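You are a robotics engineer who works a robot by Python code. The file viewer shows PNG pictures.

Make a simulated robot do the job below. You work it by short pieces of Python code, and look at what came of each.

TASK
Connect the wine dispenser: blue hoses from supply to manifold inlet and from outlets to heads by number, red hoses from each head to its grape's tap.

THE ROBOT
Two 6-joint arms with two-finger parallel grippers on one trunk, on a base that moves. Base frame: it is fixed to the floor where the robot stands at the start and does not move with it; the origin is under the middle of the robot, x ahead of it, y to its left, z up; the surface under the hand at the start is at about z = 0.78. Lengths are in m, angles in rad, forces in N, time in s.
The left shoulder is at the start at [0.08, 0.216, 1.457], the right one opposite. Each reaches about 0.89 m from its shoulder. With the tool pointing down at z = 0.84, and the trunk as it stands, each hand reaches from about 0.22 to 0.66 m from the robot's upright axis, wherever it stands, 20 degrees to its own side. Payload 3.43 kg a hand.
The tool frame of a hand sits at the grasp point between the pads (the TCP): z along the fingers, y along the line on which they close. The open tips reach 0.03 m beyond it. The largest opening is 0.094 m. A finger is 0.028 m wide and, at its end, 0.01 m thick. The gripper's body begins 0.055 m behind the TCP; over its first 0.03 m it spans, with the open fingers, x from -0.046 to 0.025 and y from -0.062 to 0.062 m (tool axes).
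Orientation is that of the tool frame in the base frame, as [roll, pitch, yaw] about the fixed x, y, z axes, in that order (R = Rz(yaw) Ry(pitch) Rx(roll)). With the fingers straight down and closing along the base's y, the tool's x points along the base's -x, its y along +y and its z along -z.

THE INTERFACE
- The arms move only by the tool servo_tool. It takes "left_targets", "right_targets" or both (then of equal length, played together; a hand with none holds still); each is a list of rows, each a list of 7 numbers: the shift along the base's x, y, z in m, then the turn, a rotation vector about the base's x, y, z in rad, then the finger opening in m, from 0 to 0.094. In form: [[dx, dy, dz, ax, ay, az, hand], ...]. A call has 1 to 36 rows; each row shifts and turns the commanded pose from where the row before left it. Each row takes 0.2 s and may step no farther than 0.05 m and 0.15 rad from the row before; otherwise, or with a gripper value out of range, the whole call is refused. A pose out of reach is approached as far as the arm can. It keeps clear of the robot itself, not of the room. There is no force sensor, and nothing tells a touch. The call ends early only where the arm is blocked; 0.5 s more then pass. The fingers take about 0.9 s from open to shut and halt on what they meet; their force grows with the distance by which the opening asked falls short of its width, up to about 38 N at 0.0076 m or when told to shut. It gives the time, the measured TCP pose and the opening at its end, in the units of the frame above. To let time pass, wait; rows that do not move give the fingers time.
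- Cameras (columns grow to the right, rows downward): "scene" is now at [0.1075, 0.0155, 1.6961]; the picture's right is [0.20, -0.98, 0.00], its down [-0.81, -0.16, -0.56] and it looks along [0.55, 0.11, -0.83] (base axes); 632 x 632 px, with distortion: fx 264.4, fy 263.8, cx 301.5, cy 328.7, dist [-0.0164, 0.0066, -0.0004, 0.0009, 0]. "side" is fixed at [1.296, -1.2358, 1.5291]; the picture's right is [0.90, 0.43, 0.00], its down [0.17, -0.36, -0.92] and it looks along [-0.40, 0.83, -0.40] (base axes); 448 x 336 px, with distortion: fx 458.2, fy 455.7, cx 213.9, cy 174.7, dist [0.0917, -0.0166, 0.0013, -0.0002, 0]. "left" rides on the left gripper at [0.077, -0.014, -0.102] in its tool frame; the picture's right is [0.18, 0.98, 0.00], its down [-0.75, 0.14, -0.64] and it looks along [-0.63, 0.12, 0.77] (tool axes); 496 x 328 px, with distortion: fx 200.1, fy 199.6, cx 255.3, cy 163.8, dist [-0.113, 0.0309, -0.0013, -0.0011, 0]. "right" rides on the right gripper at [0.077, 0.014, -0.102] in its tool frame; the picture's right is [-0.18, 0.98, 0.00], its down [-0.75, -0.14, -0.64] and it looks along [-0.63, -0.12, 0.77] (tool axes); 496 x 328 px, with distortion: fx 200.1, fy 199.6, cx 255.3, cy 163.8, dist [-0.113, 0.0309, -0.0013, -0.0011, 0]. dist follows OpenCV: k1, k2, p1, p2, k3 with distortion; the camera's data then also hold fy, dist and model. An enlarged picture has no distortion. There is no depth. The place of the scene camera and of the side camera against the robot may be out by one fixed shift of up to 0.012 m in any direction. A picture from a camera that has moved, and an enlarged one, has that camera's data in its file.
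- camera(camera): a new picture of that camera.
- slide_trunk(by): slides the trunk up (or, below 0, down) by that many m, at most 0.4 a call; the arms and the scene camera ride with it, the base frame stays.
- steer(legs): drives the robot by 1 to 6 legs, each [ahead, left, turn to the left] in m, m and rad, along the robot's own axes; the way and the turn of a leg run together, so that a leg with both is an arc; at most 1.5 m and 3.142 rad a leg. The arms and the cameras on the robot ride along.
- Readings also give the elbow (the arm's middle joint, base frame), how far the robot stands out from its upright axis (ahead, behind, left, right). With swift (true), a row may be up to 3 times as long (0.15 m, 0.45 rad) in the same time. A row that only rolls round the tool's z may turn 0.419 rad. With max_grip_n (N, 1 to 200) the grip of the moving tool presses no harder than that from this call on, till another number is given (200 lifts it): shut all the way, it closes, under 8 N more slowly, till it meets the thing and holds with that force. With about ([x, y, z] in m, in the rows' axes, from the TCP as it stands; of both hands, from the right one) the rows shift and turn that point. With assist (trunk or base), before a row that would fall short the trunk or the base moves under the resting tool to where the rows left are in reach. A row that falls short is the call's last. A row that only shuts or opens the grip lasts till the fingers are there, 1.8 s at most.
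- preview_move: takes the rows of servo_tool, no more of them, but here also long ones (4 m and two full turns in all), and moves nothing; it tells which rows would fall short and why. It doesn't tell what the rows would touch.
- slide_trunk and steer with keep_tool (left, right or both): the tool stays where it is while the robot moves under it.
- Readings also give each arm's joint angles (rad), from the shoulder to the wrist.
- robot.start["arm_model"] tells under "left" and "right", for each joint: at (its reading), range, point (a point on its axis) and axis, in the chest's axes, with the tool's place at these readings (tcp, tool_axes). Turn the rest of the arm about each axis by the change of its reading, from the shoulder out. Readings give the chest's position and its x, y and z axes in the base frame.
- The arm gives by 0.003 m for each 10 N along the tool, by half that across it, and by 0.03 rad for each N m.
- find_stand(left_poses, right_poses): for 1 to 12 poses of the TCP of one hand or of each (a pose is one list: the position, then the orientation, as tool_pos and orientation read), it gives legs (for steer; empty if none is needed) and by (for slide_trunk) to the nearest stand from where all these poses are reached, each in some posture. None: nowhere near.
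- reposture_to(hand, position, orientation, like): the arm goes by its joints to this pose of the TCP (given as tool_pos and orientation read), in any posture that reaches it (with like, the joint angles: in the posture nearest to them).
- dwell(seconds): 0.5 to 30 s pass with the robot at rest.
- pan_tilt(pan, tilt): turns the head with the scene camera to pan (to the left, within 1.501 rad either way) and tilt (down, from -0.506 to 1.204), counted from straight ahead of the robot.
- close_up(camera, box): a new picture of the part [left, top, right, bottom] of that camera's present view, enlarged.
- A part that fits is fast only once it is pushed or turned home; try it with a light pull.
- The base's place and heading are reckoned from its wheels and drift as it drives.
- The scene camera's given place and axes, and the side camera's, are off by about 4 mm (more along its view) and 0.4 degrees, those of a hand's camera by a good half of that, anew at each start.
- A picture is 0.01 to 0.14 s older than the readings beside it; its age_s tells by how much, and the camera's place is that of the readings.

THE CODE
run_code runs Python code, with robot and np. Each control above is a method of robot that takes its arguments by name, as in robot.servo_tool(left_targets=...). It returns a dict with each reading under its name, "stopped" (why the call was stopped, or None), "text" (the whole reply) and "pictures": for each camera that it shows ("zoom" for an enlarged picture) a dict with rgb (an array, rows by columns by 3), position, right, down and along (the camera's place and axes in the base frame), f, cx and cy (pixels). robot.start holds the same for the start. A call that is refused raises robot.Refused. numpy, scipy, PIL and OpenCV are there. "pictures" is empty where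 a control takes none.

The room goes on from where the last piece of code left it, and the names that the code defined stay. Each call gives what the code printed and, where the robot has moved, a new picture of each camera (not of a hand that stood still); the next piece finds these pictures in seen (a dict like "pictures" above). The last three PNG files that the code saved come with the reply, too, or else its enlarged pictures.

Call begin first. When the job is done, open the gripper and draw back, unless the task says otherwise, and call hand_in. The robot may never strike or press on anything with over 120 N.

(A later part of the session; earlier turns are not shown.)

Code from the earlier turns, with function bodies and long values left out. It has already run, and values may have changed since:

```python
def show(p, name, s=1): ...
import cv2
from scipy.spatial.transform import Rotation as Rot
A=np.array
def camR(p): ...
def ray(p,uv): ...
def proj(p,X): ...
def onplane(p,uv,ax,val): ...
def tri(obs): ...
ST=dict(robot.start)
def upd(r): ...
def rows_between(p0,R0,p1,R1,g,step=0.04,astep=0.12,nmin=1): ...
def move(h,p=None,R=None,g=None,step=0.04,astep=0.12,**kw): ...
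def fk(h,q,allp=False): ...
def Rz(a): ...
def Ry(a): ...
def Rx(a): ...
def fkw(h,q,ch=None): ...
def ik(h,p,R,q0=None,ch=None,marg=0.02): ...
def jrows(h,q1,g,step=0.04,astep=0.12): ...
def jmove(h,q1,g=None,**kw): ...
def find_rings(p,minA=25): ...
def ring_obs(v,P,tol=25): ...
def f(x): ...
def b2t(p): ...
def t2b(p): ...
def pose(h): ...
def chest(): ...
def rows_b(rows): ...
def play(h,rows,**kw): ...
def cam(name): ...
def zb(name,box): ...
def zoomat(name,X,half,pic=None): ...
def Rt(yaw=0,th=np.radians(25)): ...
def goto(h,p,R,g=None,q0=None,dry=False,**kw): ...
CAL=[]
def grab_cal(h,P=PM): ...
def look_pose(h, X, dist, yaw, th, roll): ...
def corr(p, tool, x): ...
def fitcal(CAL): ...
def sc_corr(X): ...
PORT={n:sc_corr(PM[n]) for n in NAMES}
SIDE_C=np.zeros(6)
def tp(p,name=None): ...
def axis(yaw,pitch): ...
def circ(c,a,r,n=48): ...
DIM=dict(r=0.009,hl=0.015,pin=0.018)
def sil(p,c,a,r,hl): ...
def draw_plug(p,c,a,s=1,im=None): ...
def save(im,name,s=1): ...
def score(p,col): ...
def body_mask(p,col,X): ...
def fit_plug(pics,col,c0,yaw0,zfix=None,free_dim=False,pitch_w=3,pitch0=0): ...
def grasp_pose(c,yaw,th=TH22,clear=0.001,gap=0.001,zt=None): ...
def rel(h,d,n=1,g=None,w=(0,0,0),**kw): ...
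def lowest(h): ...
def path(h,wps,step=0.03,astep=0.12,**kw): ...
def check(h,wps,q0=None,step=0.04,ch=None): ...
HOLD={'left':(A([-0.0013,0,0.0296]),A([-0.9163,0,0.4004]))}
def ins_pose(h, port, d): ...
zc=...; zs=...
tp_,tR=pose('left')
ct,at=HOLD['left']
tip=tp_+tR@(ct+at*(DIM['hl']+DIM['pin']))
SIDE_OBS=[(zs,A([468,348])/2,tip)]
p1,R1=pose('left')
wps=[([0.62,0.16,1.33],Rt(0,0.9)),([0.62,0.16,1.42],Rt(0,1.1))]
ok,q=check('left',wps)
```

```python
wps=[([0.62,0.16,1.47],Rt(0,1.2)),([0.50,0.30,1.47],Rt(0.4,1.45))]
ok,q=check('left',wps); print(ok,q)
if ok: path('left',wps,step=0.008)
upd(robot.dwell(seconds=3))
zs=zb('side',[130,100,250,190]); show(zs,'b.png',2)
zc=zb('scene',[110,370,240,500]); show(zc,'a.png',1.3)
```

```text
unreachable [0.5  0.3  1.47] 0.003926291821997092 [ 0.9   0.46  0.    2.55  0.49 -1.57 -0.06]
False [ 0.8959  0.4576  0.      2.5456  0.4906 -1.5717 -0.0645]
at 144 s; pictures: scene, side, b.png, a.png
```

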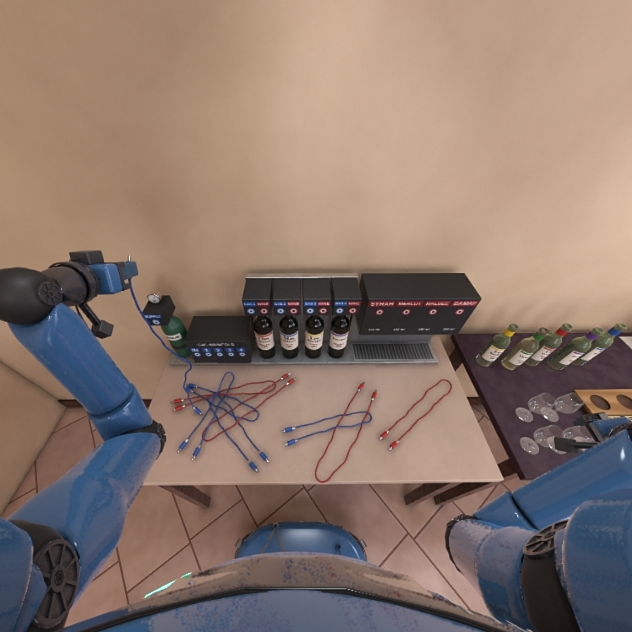

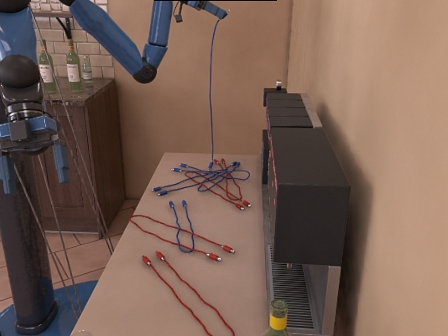

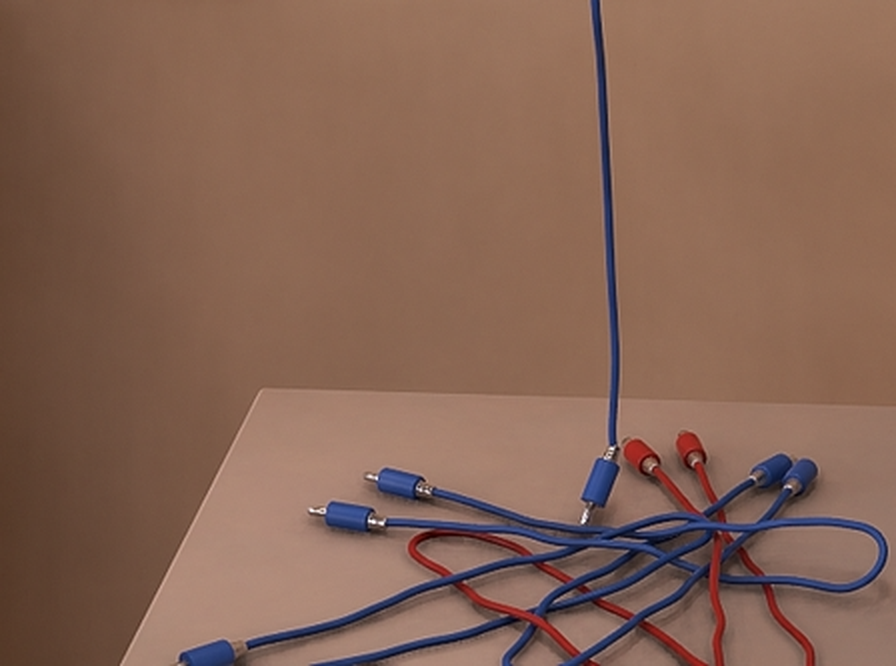

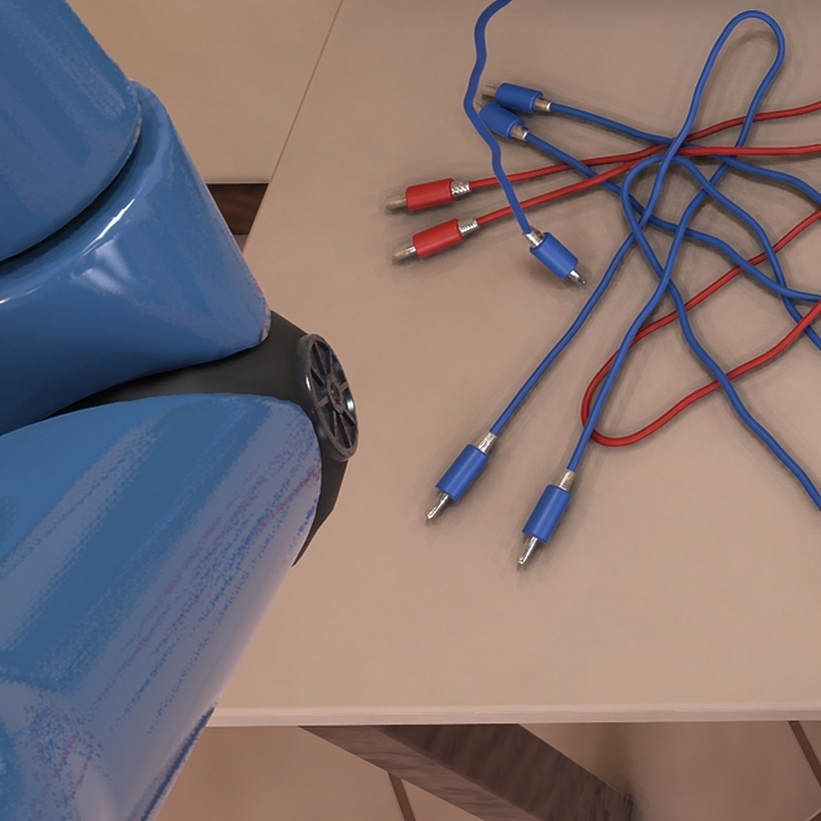

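```python
for R_ in (Rt(0.3,1.2),Rt(0.0,1.2),Rt(0.3,1.3),Rt(0.0,1.3)):
    wps=[([0.62,0.16,1.46],Rt(0,1.2)),([0.49,0.32,1.45],R_)]
    ok,q=check('left',wps); print(ok,q)
    if ok: break
if ok: path('left',wps,step=0.008)
upd(robot.dwell(seconds=3))
zs=zb('side',[130,100,250,190]); show(zs,'b.png',2)
zc=zb('scene',[110,370,240,500]); show(zc,'a.png',1.3)
```

```text
True [ 0.994   0.5834  0.      2.4527  0.6618 -1.8591 -0.0695]
at 154 s; pictures: scene, left, side, b.png, a.png
```

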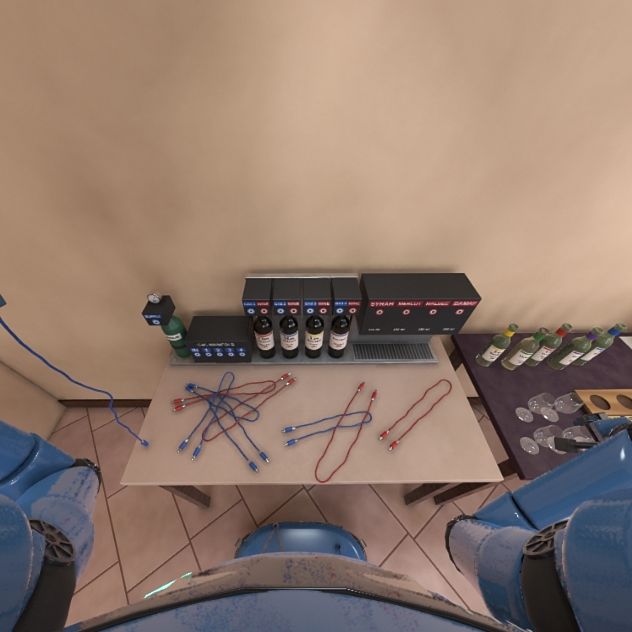

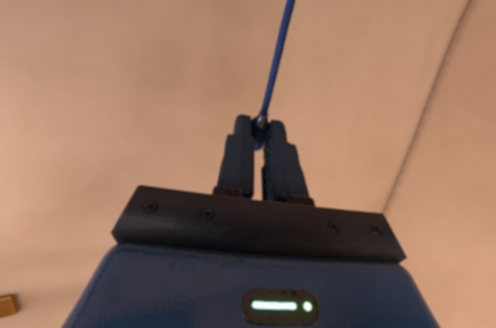

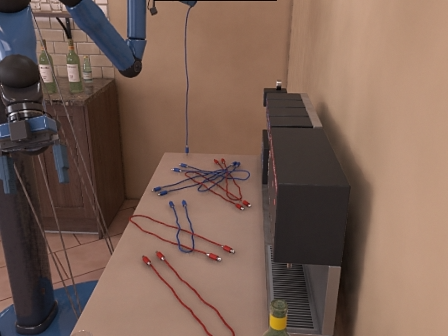

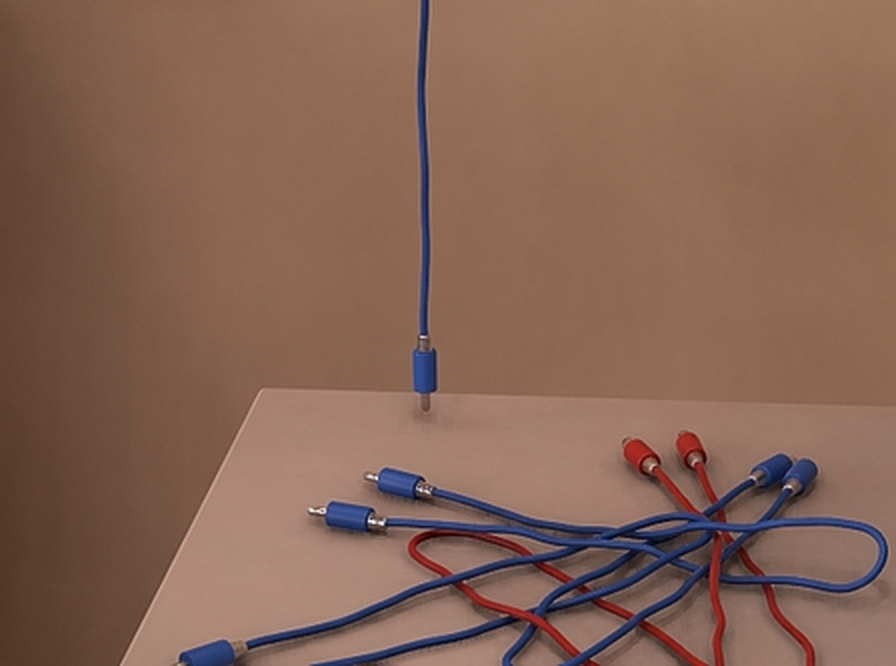

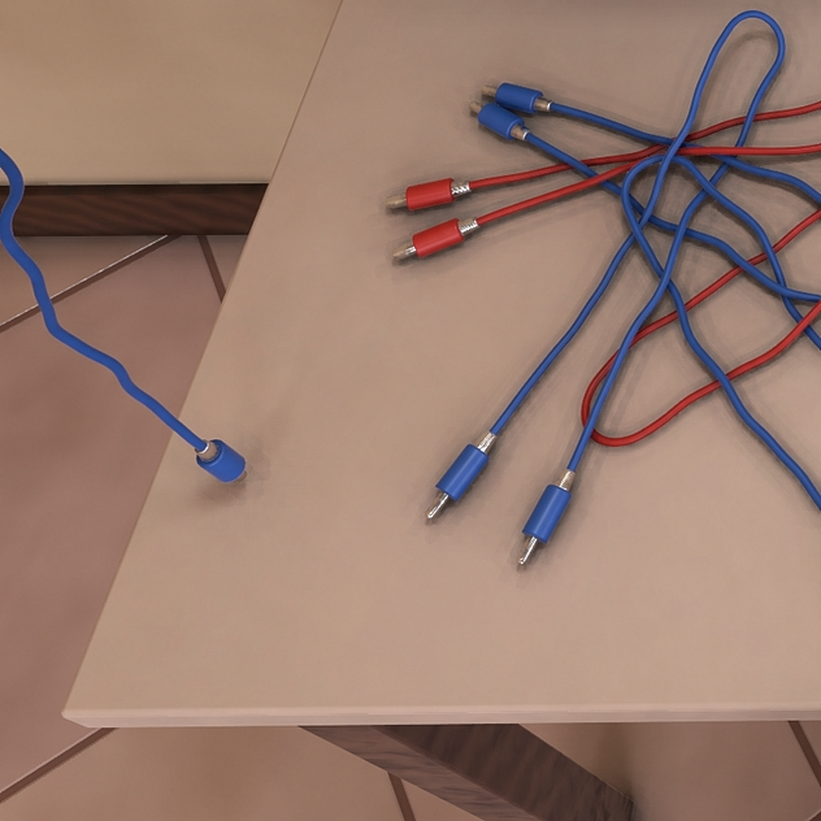

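```python
wps=[([0.485,0.275,1.45],Rt(0.2,1.2)),([0.49,0.27,1.43],Rt(0.2,1.2)),([0.56,0.26,1.39],Rt(0.1,1.1)),([0.64,0.26,1.30],Rt(0,0.85)),([0.70,0.27,1.20],Rt(0,0.6))]
ok,q=check('left',wps); print(ok,q)
if ok: path('left',wps,step=0.012)
upd(robot.dwell(seconds=1))
zs=zb('side',[130,50,310,185]); show(zs,'b.png',2)
```

```text
True [ 0.5351  0.5911  0.      1.6019  0.2881 -1.655  -0.4214]
at 163 s; pictures: scene, left, side, b.png
```

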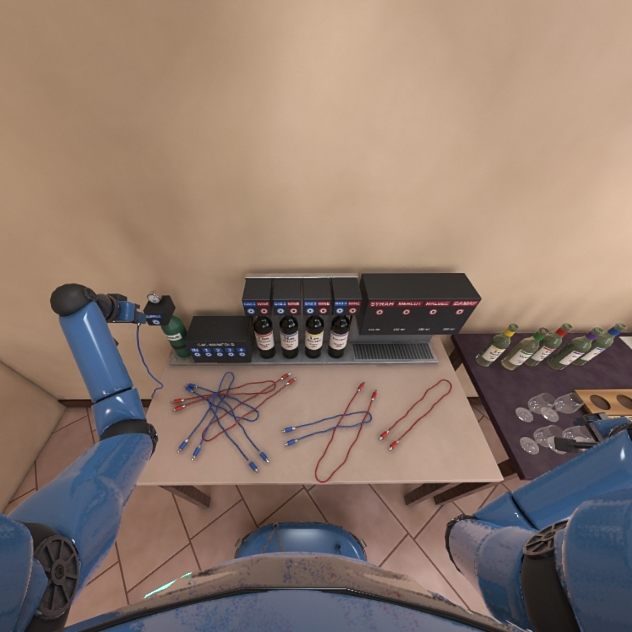

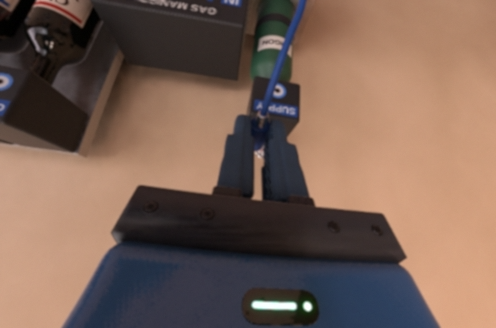

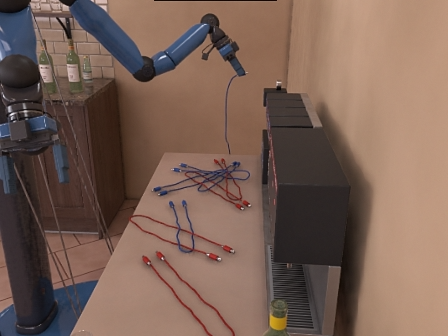

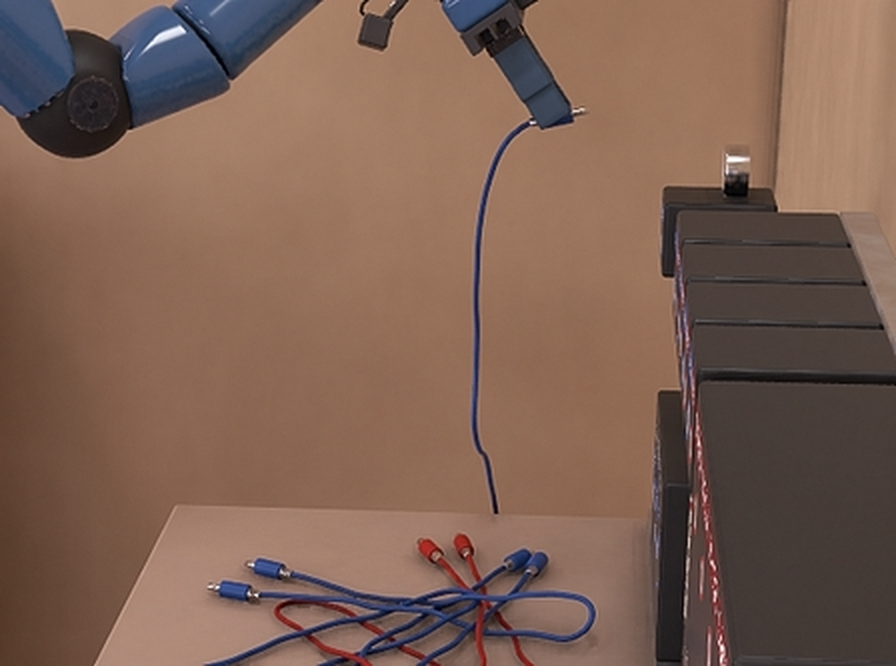

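```python
def Rak(h,a,k):
    at=HOLD[h][1]/np.linalg.norm(HOLD[h][1]); a=A(a,float); a/=np.linalg.norm(a); k=A(k,float); k=k-a*(k@a); k/=np.linalg.norm(k)
    y=A([0,1.,0]); y=y-at*(y@at); y/=np.linalg.norm(y)
    return np.stack([a,k,np.cross(a,k)],1)@np.stack([at,y,np.cross(at,y)],1).T
def hp(h,c,elev,roll,yaw=0):
    # tool pose for plug centre c, plug raised by elev, rolled about its axis
    M=Rz(yaw)@Ry(-elev)@Rx(roll); R=Rak(h,M[:,0],M[:,1]); return A(c,float)-R@HOLD[h][0],R
def ins_pose(h,port,d,roll=0,off=(0,0,0)):
    return hp(h,PORT[port]-A([d+DIM['hl']+DIM['pin'],0,0])+off,0,roll)
RO=1.35
wps=[([0.66,0.2,1.33],Rt(0,0.9)),([0.62,0.16,1.47],Rt(0,1.2)),hp('left',[0.60,0.2,1.47],1.0,0.6),hp('left',[0.56,0.24,1.46],1.0,RO),hp('left',[0.46,0.27,1.45],1.0,RO)]
wps2=[hp('left',[0.47,0.27,1.41],1.0,RO),hp('left',[0.56,0.27,1.37],0.9,RO),hp('left',[0.65,0.28,1.28],0.6,RO),hp('left',[0.71,0.29,1.17],0.3,RO),ins_pose('left','S',0.04,RO),ins_pose('left','S',-0.018,RO)]
print(check('left',wps)); print(check('left',wps+wps2))
```

```text
unreachable [0.5745 0.185  1.4709] 0.006448470376695378 [ 0.25  0.42  0.    2.55 -0.31 -1.48 -0.26]
(False, array([ 0.2519,  0.4229,  0.    ,  2.5456, -0.3135, -1.4791, -0.2583]))
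unreachable [0.5745 0.185  1.4709] 0.006448470376695378 [ 0.25  0.42  0.    2.55 -0.31 -1.48 -0.26]
(False, array([ 0.2519,  0.4229,  0.    ,  2.5456, -0.3135, -1.4791, -0.2583]))
at 163 s; pictures: none, as the robot has not moved
```

```python
for el,RO,ux in ((0.5,1.3,0.50),(0.3,1.3,0.52),(0.5,1.3,0.54),(0.6,1.3,0.58)):
    wps=[([0.66,0.2,1.33],Rt(0,0.9)),([0.65,0.16,1.47],Rt(0,1.1)),hp('left',[0.66,0.22,1.47],el,0.6),hp('left',[0.62,0.27,1.47],el,RO),hp('left',[ux,0.28,1.47],el,RO)]
    wps2=[hp('left',[ux,0.28,1.41],el,RO),hp('left',[0.59,0.28,1.37],el,RO),hp('left',[0.66,0.28,1.28],el*0.8,RO),hp('left',[0.71,0.29,1.17],0.2,RO),ins_pose('left','S',0.04,RO),ins_pose('left','S',-0.018,RO)]
    ok,q=check('left',wps+wps2); print(el,RO,ux,ok,q)
    if ok: break
if ok:
    path('left',wps,step=0.012,astep=0.06); upd(robot.dwell(seconds=2))
    show(zb('side',[130,50,310,185]),'b.png',2)
```

```text
unreachable [0.4851 0.2544 1.47  ] 0.013972018681030202 [ 0.23  0.38  0.    2.55 -0.92 -1.46 -0.84]
0.5 1.3 0.5 False [ 0.2262  0.377   0.      2.5456 -0.9183 -1.4563 -0.8356]
unreachable [0.6478 0.1712 1.4743] 0.004658722919179236 [ 0.39  0.79  0.    2.23  0.22 -1.99 -0.19]
0.3 1.3 0.52 False [ 0.3877  0.7931  0.      2.2269  0.2153 -1.9871 -0.1895]
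0.5 1.3 0.54 True [ 0.157   0.8304  0.      0.3372 -1.5472 -0.9526  0.4331]
at 180 s; pictures: scene, left, side, b.png
```

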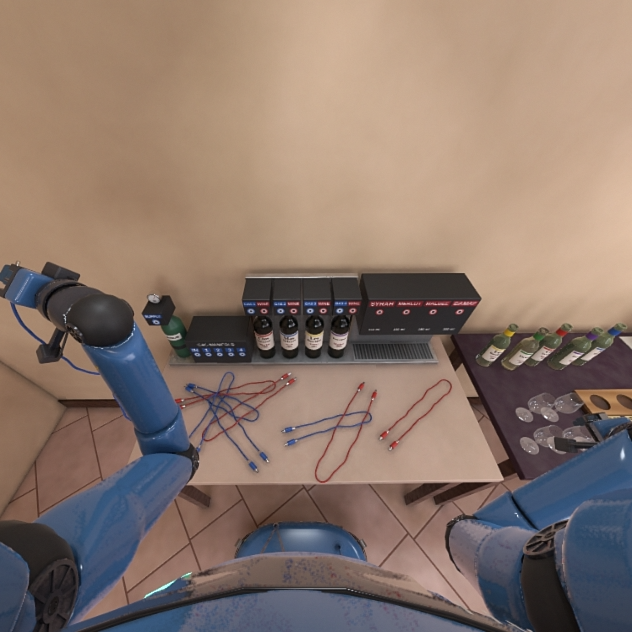

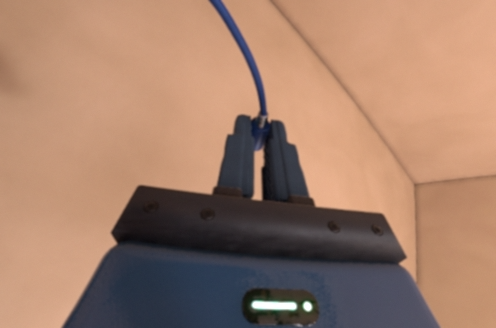

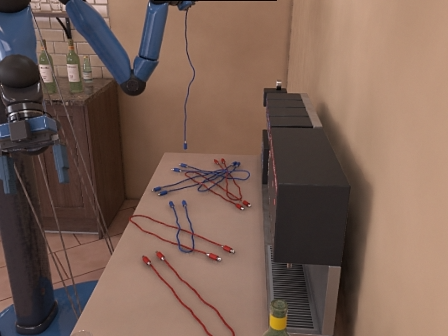

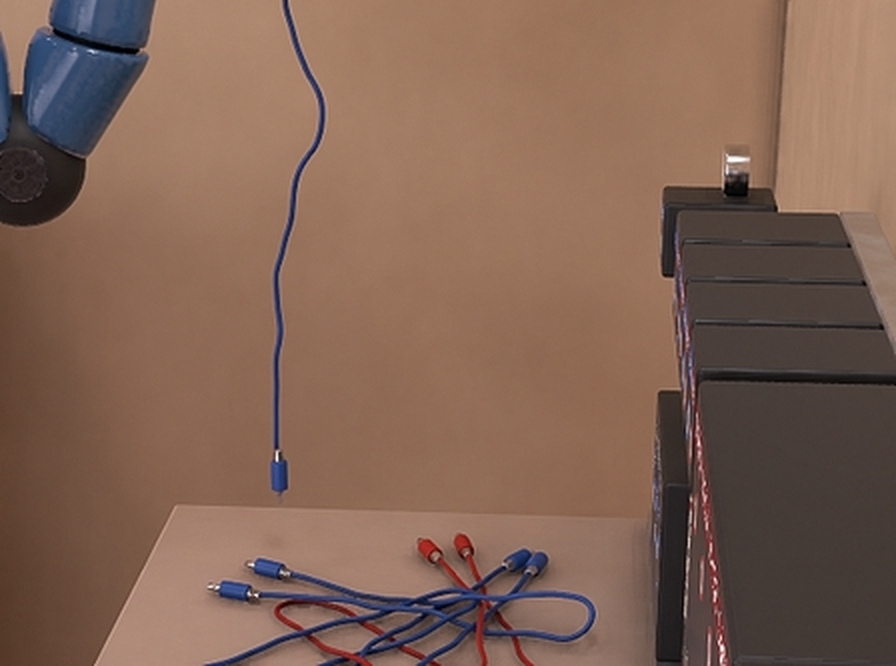

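```python
r=upd(robot.slide_trunk(by=-0.05))
wps2=[hp('left',[0.55,0.28,1.405],el,RO),hp('left',[0.60,0.28,1.37],el,RO),hp('left',[0.66,0.28,1.29],el*0.8,RO)]
path('left',wps2,step=0.012,astep=0.06)
show(zb('side',[130,50,310,185]),'a.png',2)
r=upd(robot.slide_trunk(by=-0.05))
wps2=[hp('left',[0.71,0.29,1.17],0.2,RO),ins_pose('left','S',0.04,RO)]
ok,q=check('left',wps2); print(ok,q)
path('left',wps2,step=0.012,astep=0.06)
show(zb('side',[130,50,310,185]),'b.png',2)
```

```text
True [ 0.1744  0.4634  0.      1.3152 -1.1595 -1.0731 -0.2789]
at 194 s; pictures: scene, right, left, side, a.png, b.png
```

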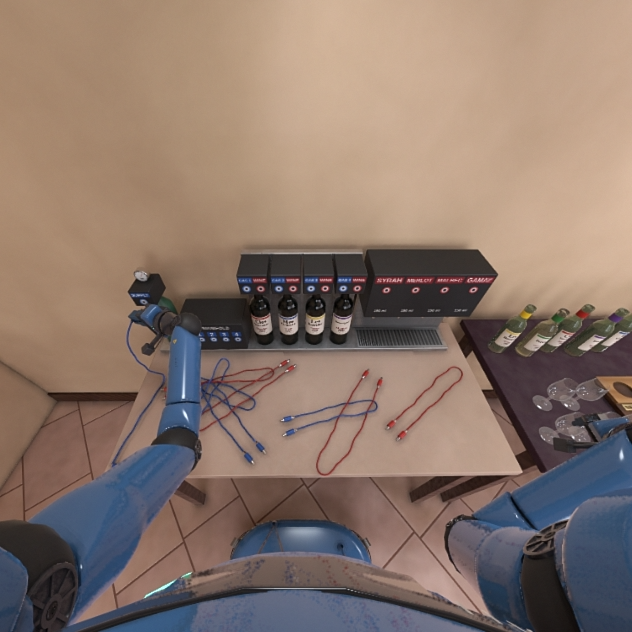

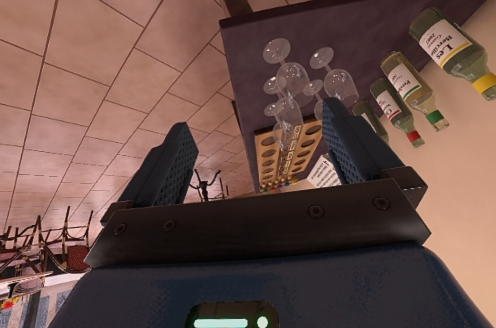

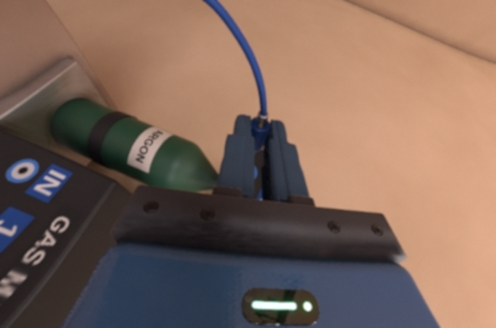

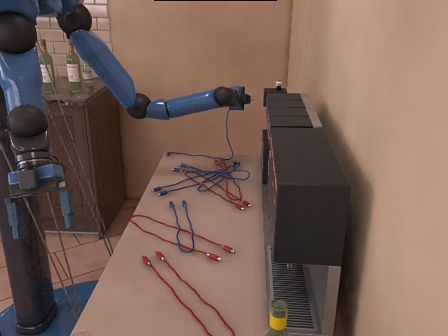

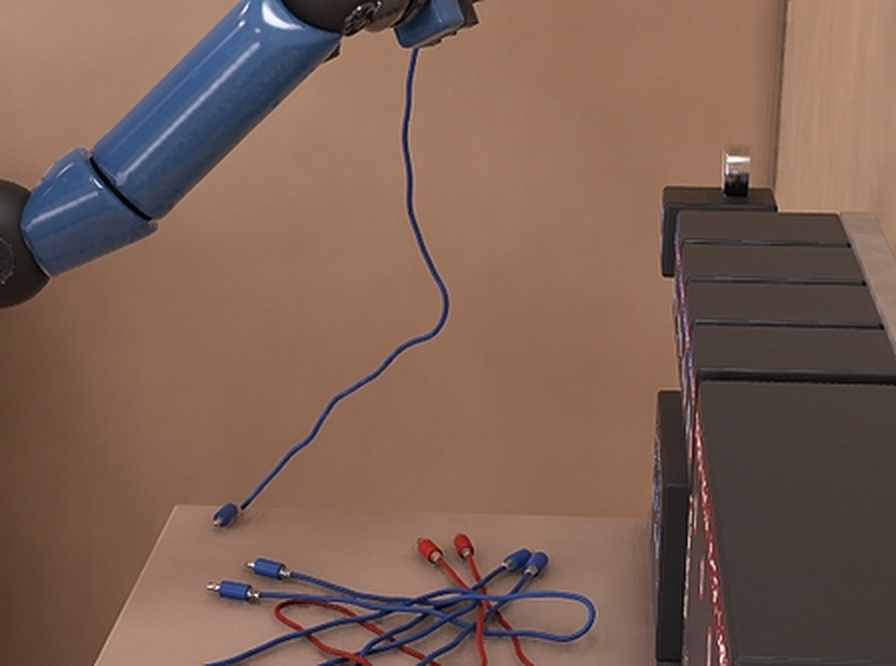

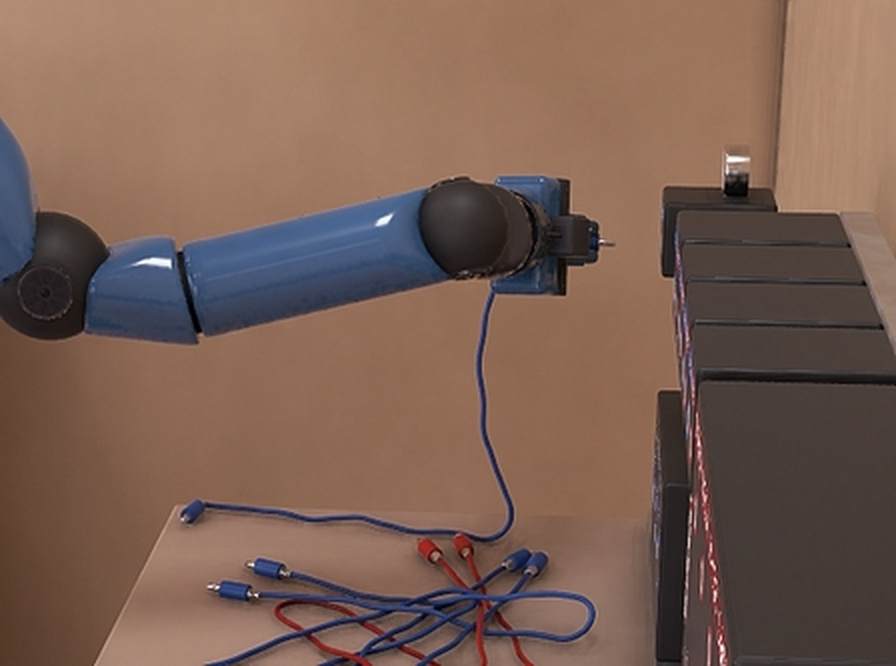

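```python
def tipw(h):
    p,R=pose(h); ct,at=HOLD[h]; return p+R@(ct+at/np.linalg.norm(at)*(DIM['hl']+DIM['pin']))
def mark(p,pts,s=1,im=None):
    im=p['rgb'].copy() if im is None else im
    I=cv2.resize(im,None,fx=s,fy=s,interpolation=cv2.INTER_CUBIC)
    for X,col in pts:
        u=(proj(p,X)+0.5)*s-0.5; cv2.drawMarker(I,(int(round(u[0])),int(round(u[1]))),col,cv2.MARKER_CROSS,11,1)
    return I
def aimview(h,port,name='a.png'):
    t=tipw(h); print('tip-port',(t-PORT[port]))
    zc=zoomat('scene',PORT[port]-[0.012,0,0],26); zs=zoomat('side',PORT[port]-[0.015,0,0],24)
    pts=[(t,(255,255,0)),(PORT[port],(0,255,0))]
    a=mark(zc,pts,1); b=mark(zs,pts,632/zs['rgb'].shape[0])
    save(np.hstack([a,b[:632]]),name); return zc,zs
# provisional side-camera offset from the first pin sighting
o,v=ray(SIDE_OBS[0][0],SIDE_OBS[0][1]); X=SIDE_OBS[0][2]; SIDE_C[:3]=(X-o)-v*((X-o)@v); print(SIDE_C)
p1,R1=ins_pose('left','S',0.006,RO)
move('left',p1,R1,step=0.01); move('left',p1,R1)
zc,zs=aimview('left','S')
show(zb('scene',[80,400,170,490]),'b.png')
```

```text
[-0.0076  0.0018  0.007   0.      0.      0.    ]
tip-port [-0.0059 -0.0006 -0.001 ]
at 198 s; pictures: scene, left, side, a.png, b.png
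```

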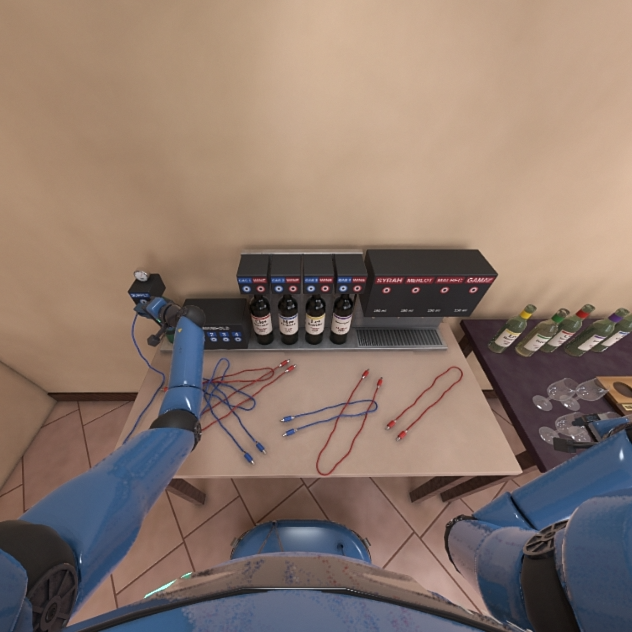

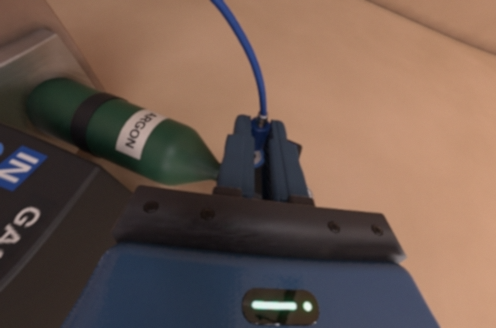

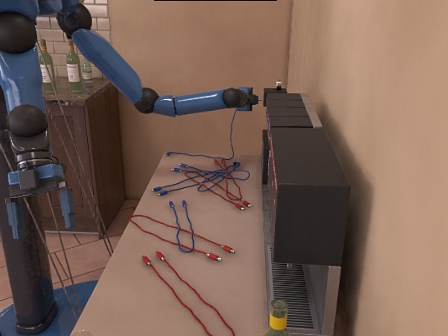

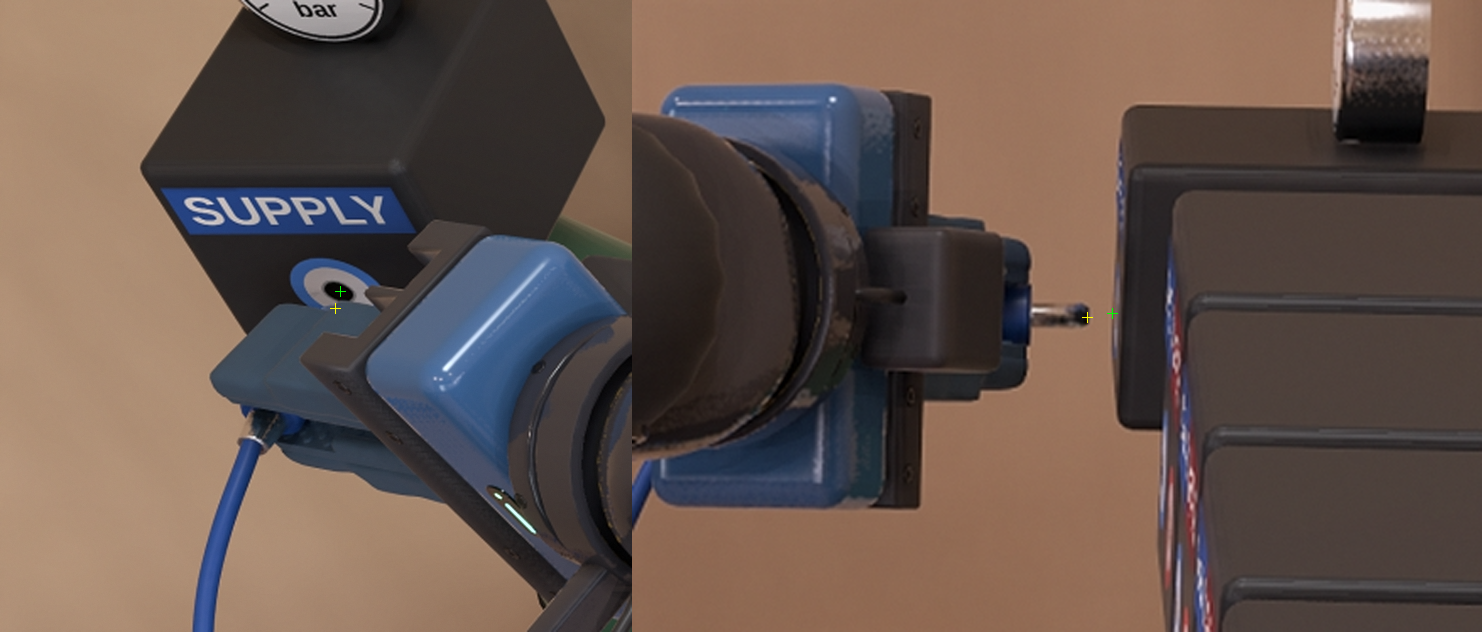

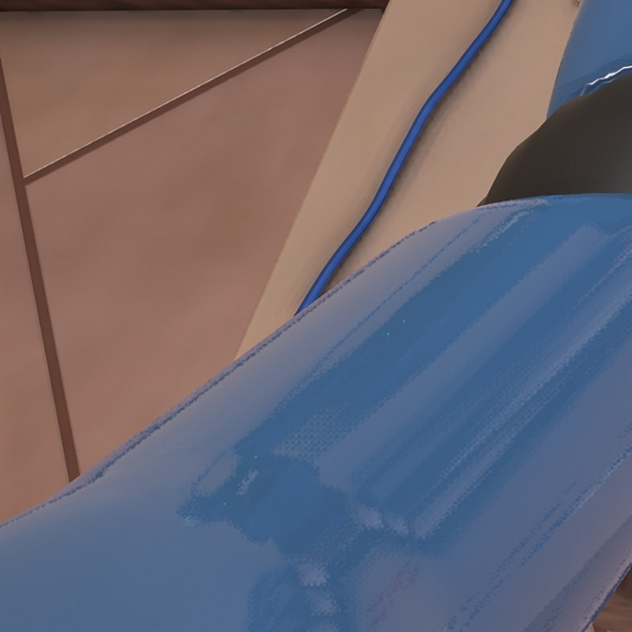

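```python
def handview(h,port,name='c.png'):
    t=tipw(h); z=zoomat(h,t,41); p,R=pose(h); ct,at=HOLD[h]
    im=draw_plug(z,p+R@ct,R@at/np.linalg.norm(at))
    for r_ in(0.0035,0.0092,0.0125):
        cv2.polylines(im,[(proj(z,circ(PORT[port],A([1.,0,0]),r_))*16).astype(np.int32)],True,(255,0,255),1,cv2.LINE_AA,4)
    save(im,name,2); return z
zh=handview('left','S')
```

```text
at 198 s; pictures: c.png
```

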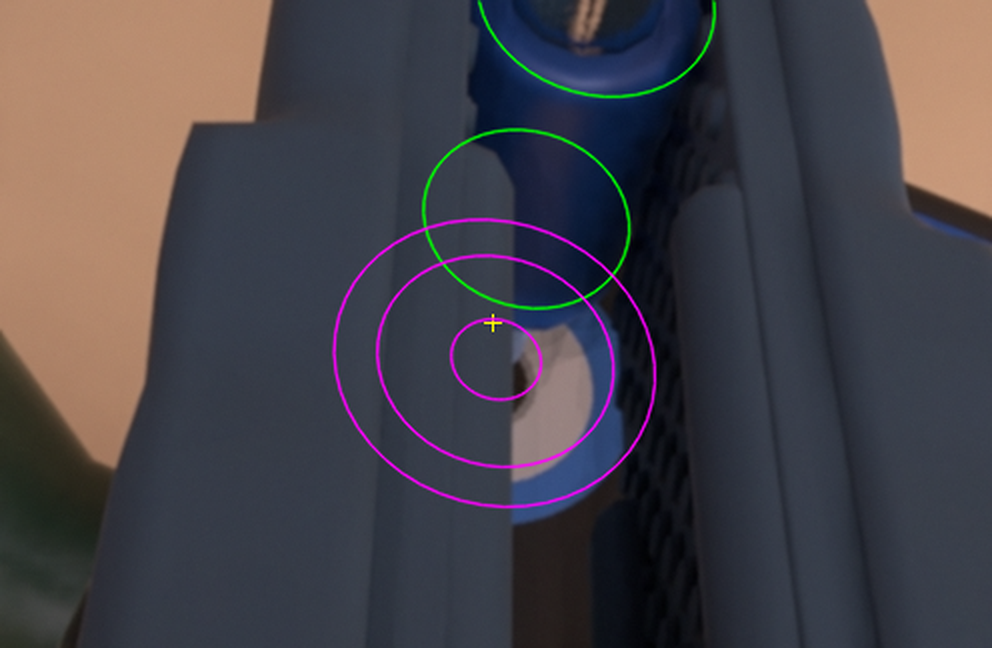

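```python
ims=[]
for d,n in((0.010,4),(0.006,3),(0.005,3)):
    rel('left',[d,0,0],n); print((tipw('left')-PORT['S'])*1000)
    zs=zoomat('side',PORT['S']-[0.015,0,0],24); ims.append(mark(zs,[(tipw('left'),(255,255,0))]))
save(np.hstack(ims),'a.png')
zh=handview('left','S')
```

```text
[3.345  0.1859 0.6544]
[8.2747 0.0298 0.4878]
[10.7727  0.3111 -0.4944]
at 201 s; pictures: scene, left, side, a.png, c.png
```

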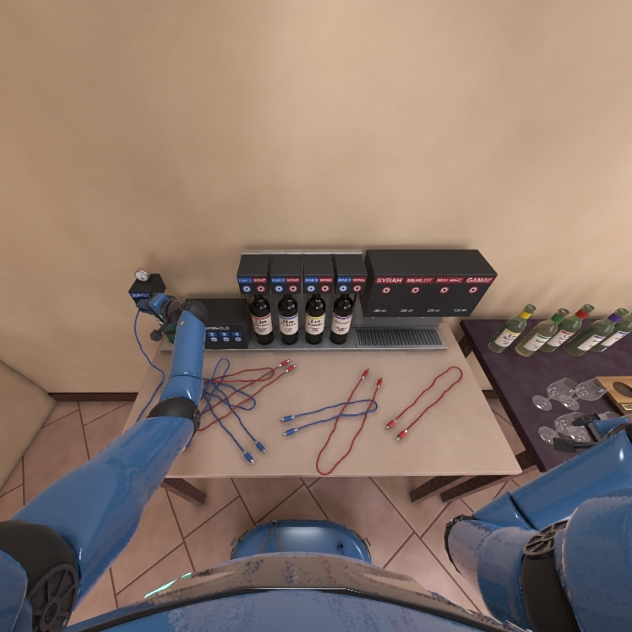

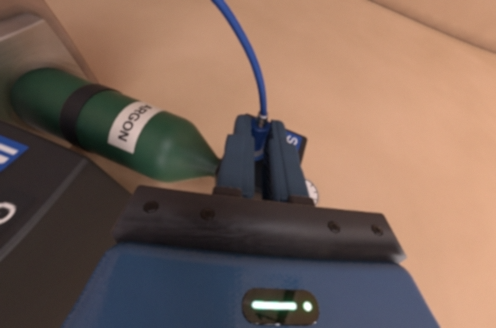

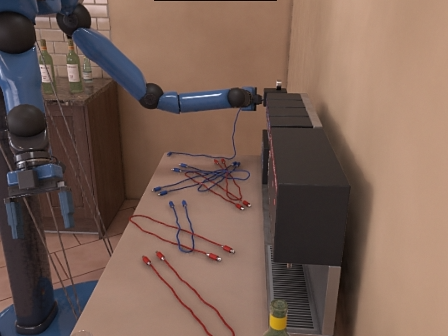

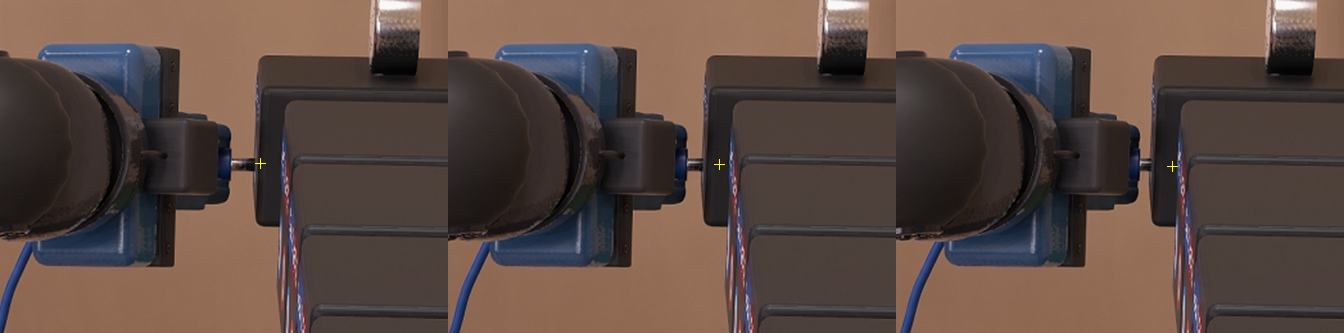

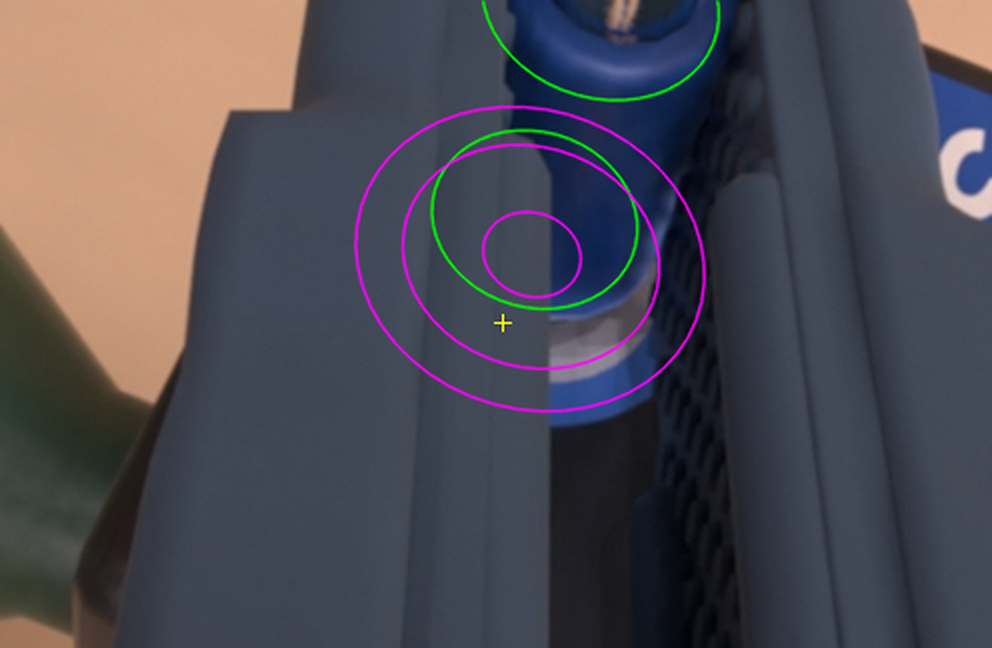

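```python
MOUNT={}
for h in('left','right'):
    L_=[(tool[1].T@(z['position']-tool[0]),Rot.from_matrix(tool[1].T@camR(z))) for hh,z,m,uv,tool in CAL if hh==h]
    MOUNT[h]=(np.mean([x[0] for x in L_],0),Rot.concatenate([x[1] for x in L_]).mean().as_matrix())
    print(h,MOUNT[h][0],np.std([x[0] for x in L_],0),MOUNT[h][1].T)
ims=[]
for d,n in((0.003,2),(0.003,2),(0.002,2)):
    rel('left',[d,0,0],n); print((tipw('left')-PORT['S'])*1000,ST['left_gripper_width'])
    zs=zoomat('side',PORT['S']-[0.015,0,0],24); ims.append(mark(zs,[(tipw('left'),(255,255,0))],2)[200:460,330:650])
save(np.hstack(ims),'a.png',1.5)
```

```text
left [ 0.0769 -0.0145 -0.1012] [0.0009 0.0007 0.0007] [[ 0.1842  0.9829  0.0001]
 [-0.7541  0.1414 -0.6414]
 [-0.6304  0.1181  0.7672]]
right [ 0.0774  0.0145 -0.1028] [0.0008 0.0005 0.0005] [[-0.1841  0.9829  0.0005]
 [-0.7535 -0.1408 -0.6422]
 [-0.6311 -0.1186  0.7666]]
[11.2724  0.6478 -0.2002] 0.013
[14.7859 -0.1125 -0.6218] 0.013
[14.8606 -0.1619 -0.5824] 0.013
at 204 s; pictures: scene, left, side, a.png
```

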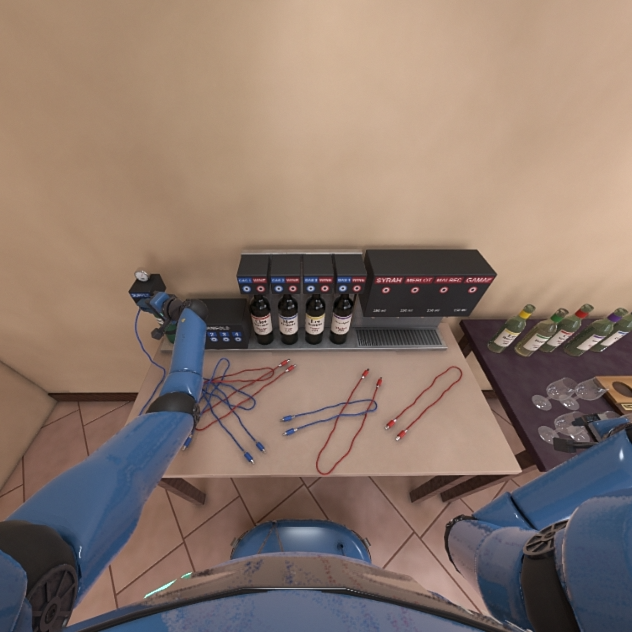

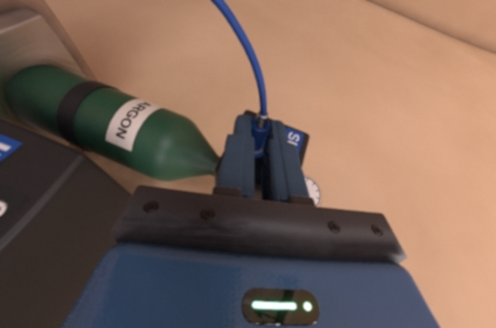

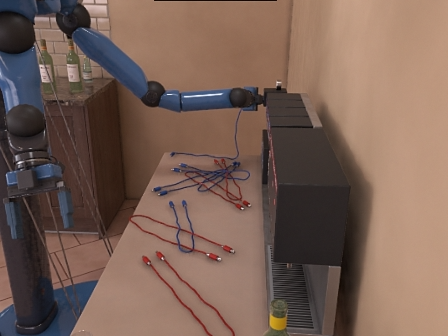

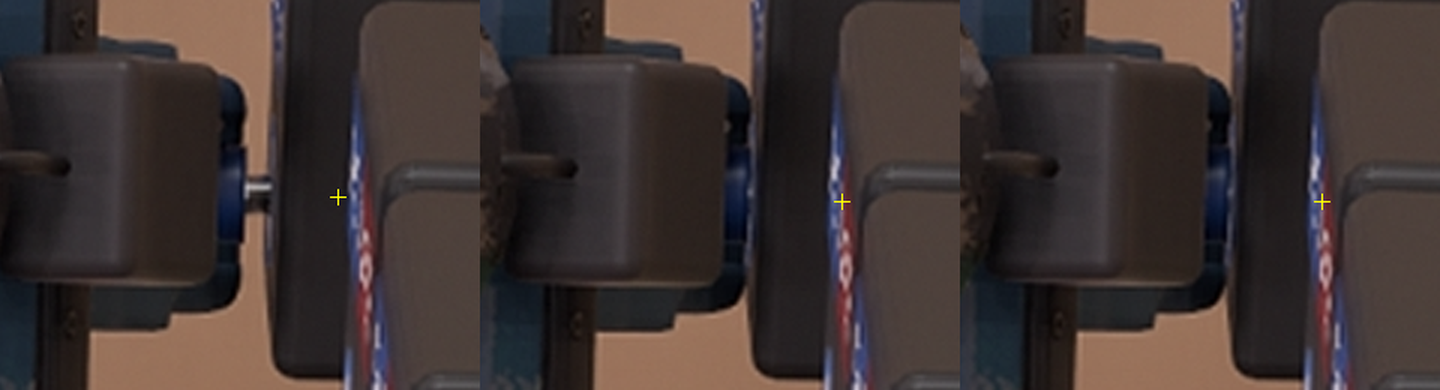

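```python
rel('left',[-0.007,0,0],3); print((tipw('left')-PORT['S'])*1000)
rel('left',[0,0,0],3,max_grip_n=3); print(ST['left_gripper_width'])
rel('left',[-0.007,0,0],4); print((tipw('left')-PORT['S'])*1000,ST['left_gripper_width'])
zs=zoomat('side',PORT['S']-[0.015,0,0],24); a=mark(zs,[(tipw('left'),(255,255,0))],2)
rel('left',[0,0,0],g=0.028,max_grip_n=200)
p,R=pose('left'); rel('left',-R[:,2]*0.05,3)
zs=zoomat('side',PORT['S']-[0.015,0,0],24); b=mark(zs,[],2)
save(np.hstack([a[150:510,250:650],b[150:510,250:650]]),'a.png',1.5)
move('left',A([0.62,0.10,1.10]),Rt(0,0.6))
show(zb('scene',[90,260,300,490]),'b.png',1.5)
```

```text
[14.9022 -0.3531 -0.4944]
0.0141
[14.278  -1.0717 -0.2907] 0.0143
at 211 s; pictures: scene, left, side, a.png, b.png
```

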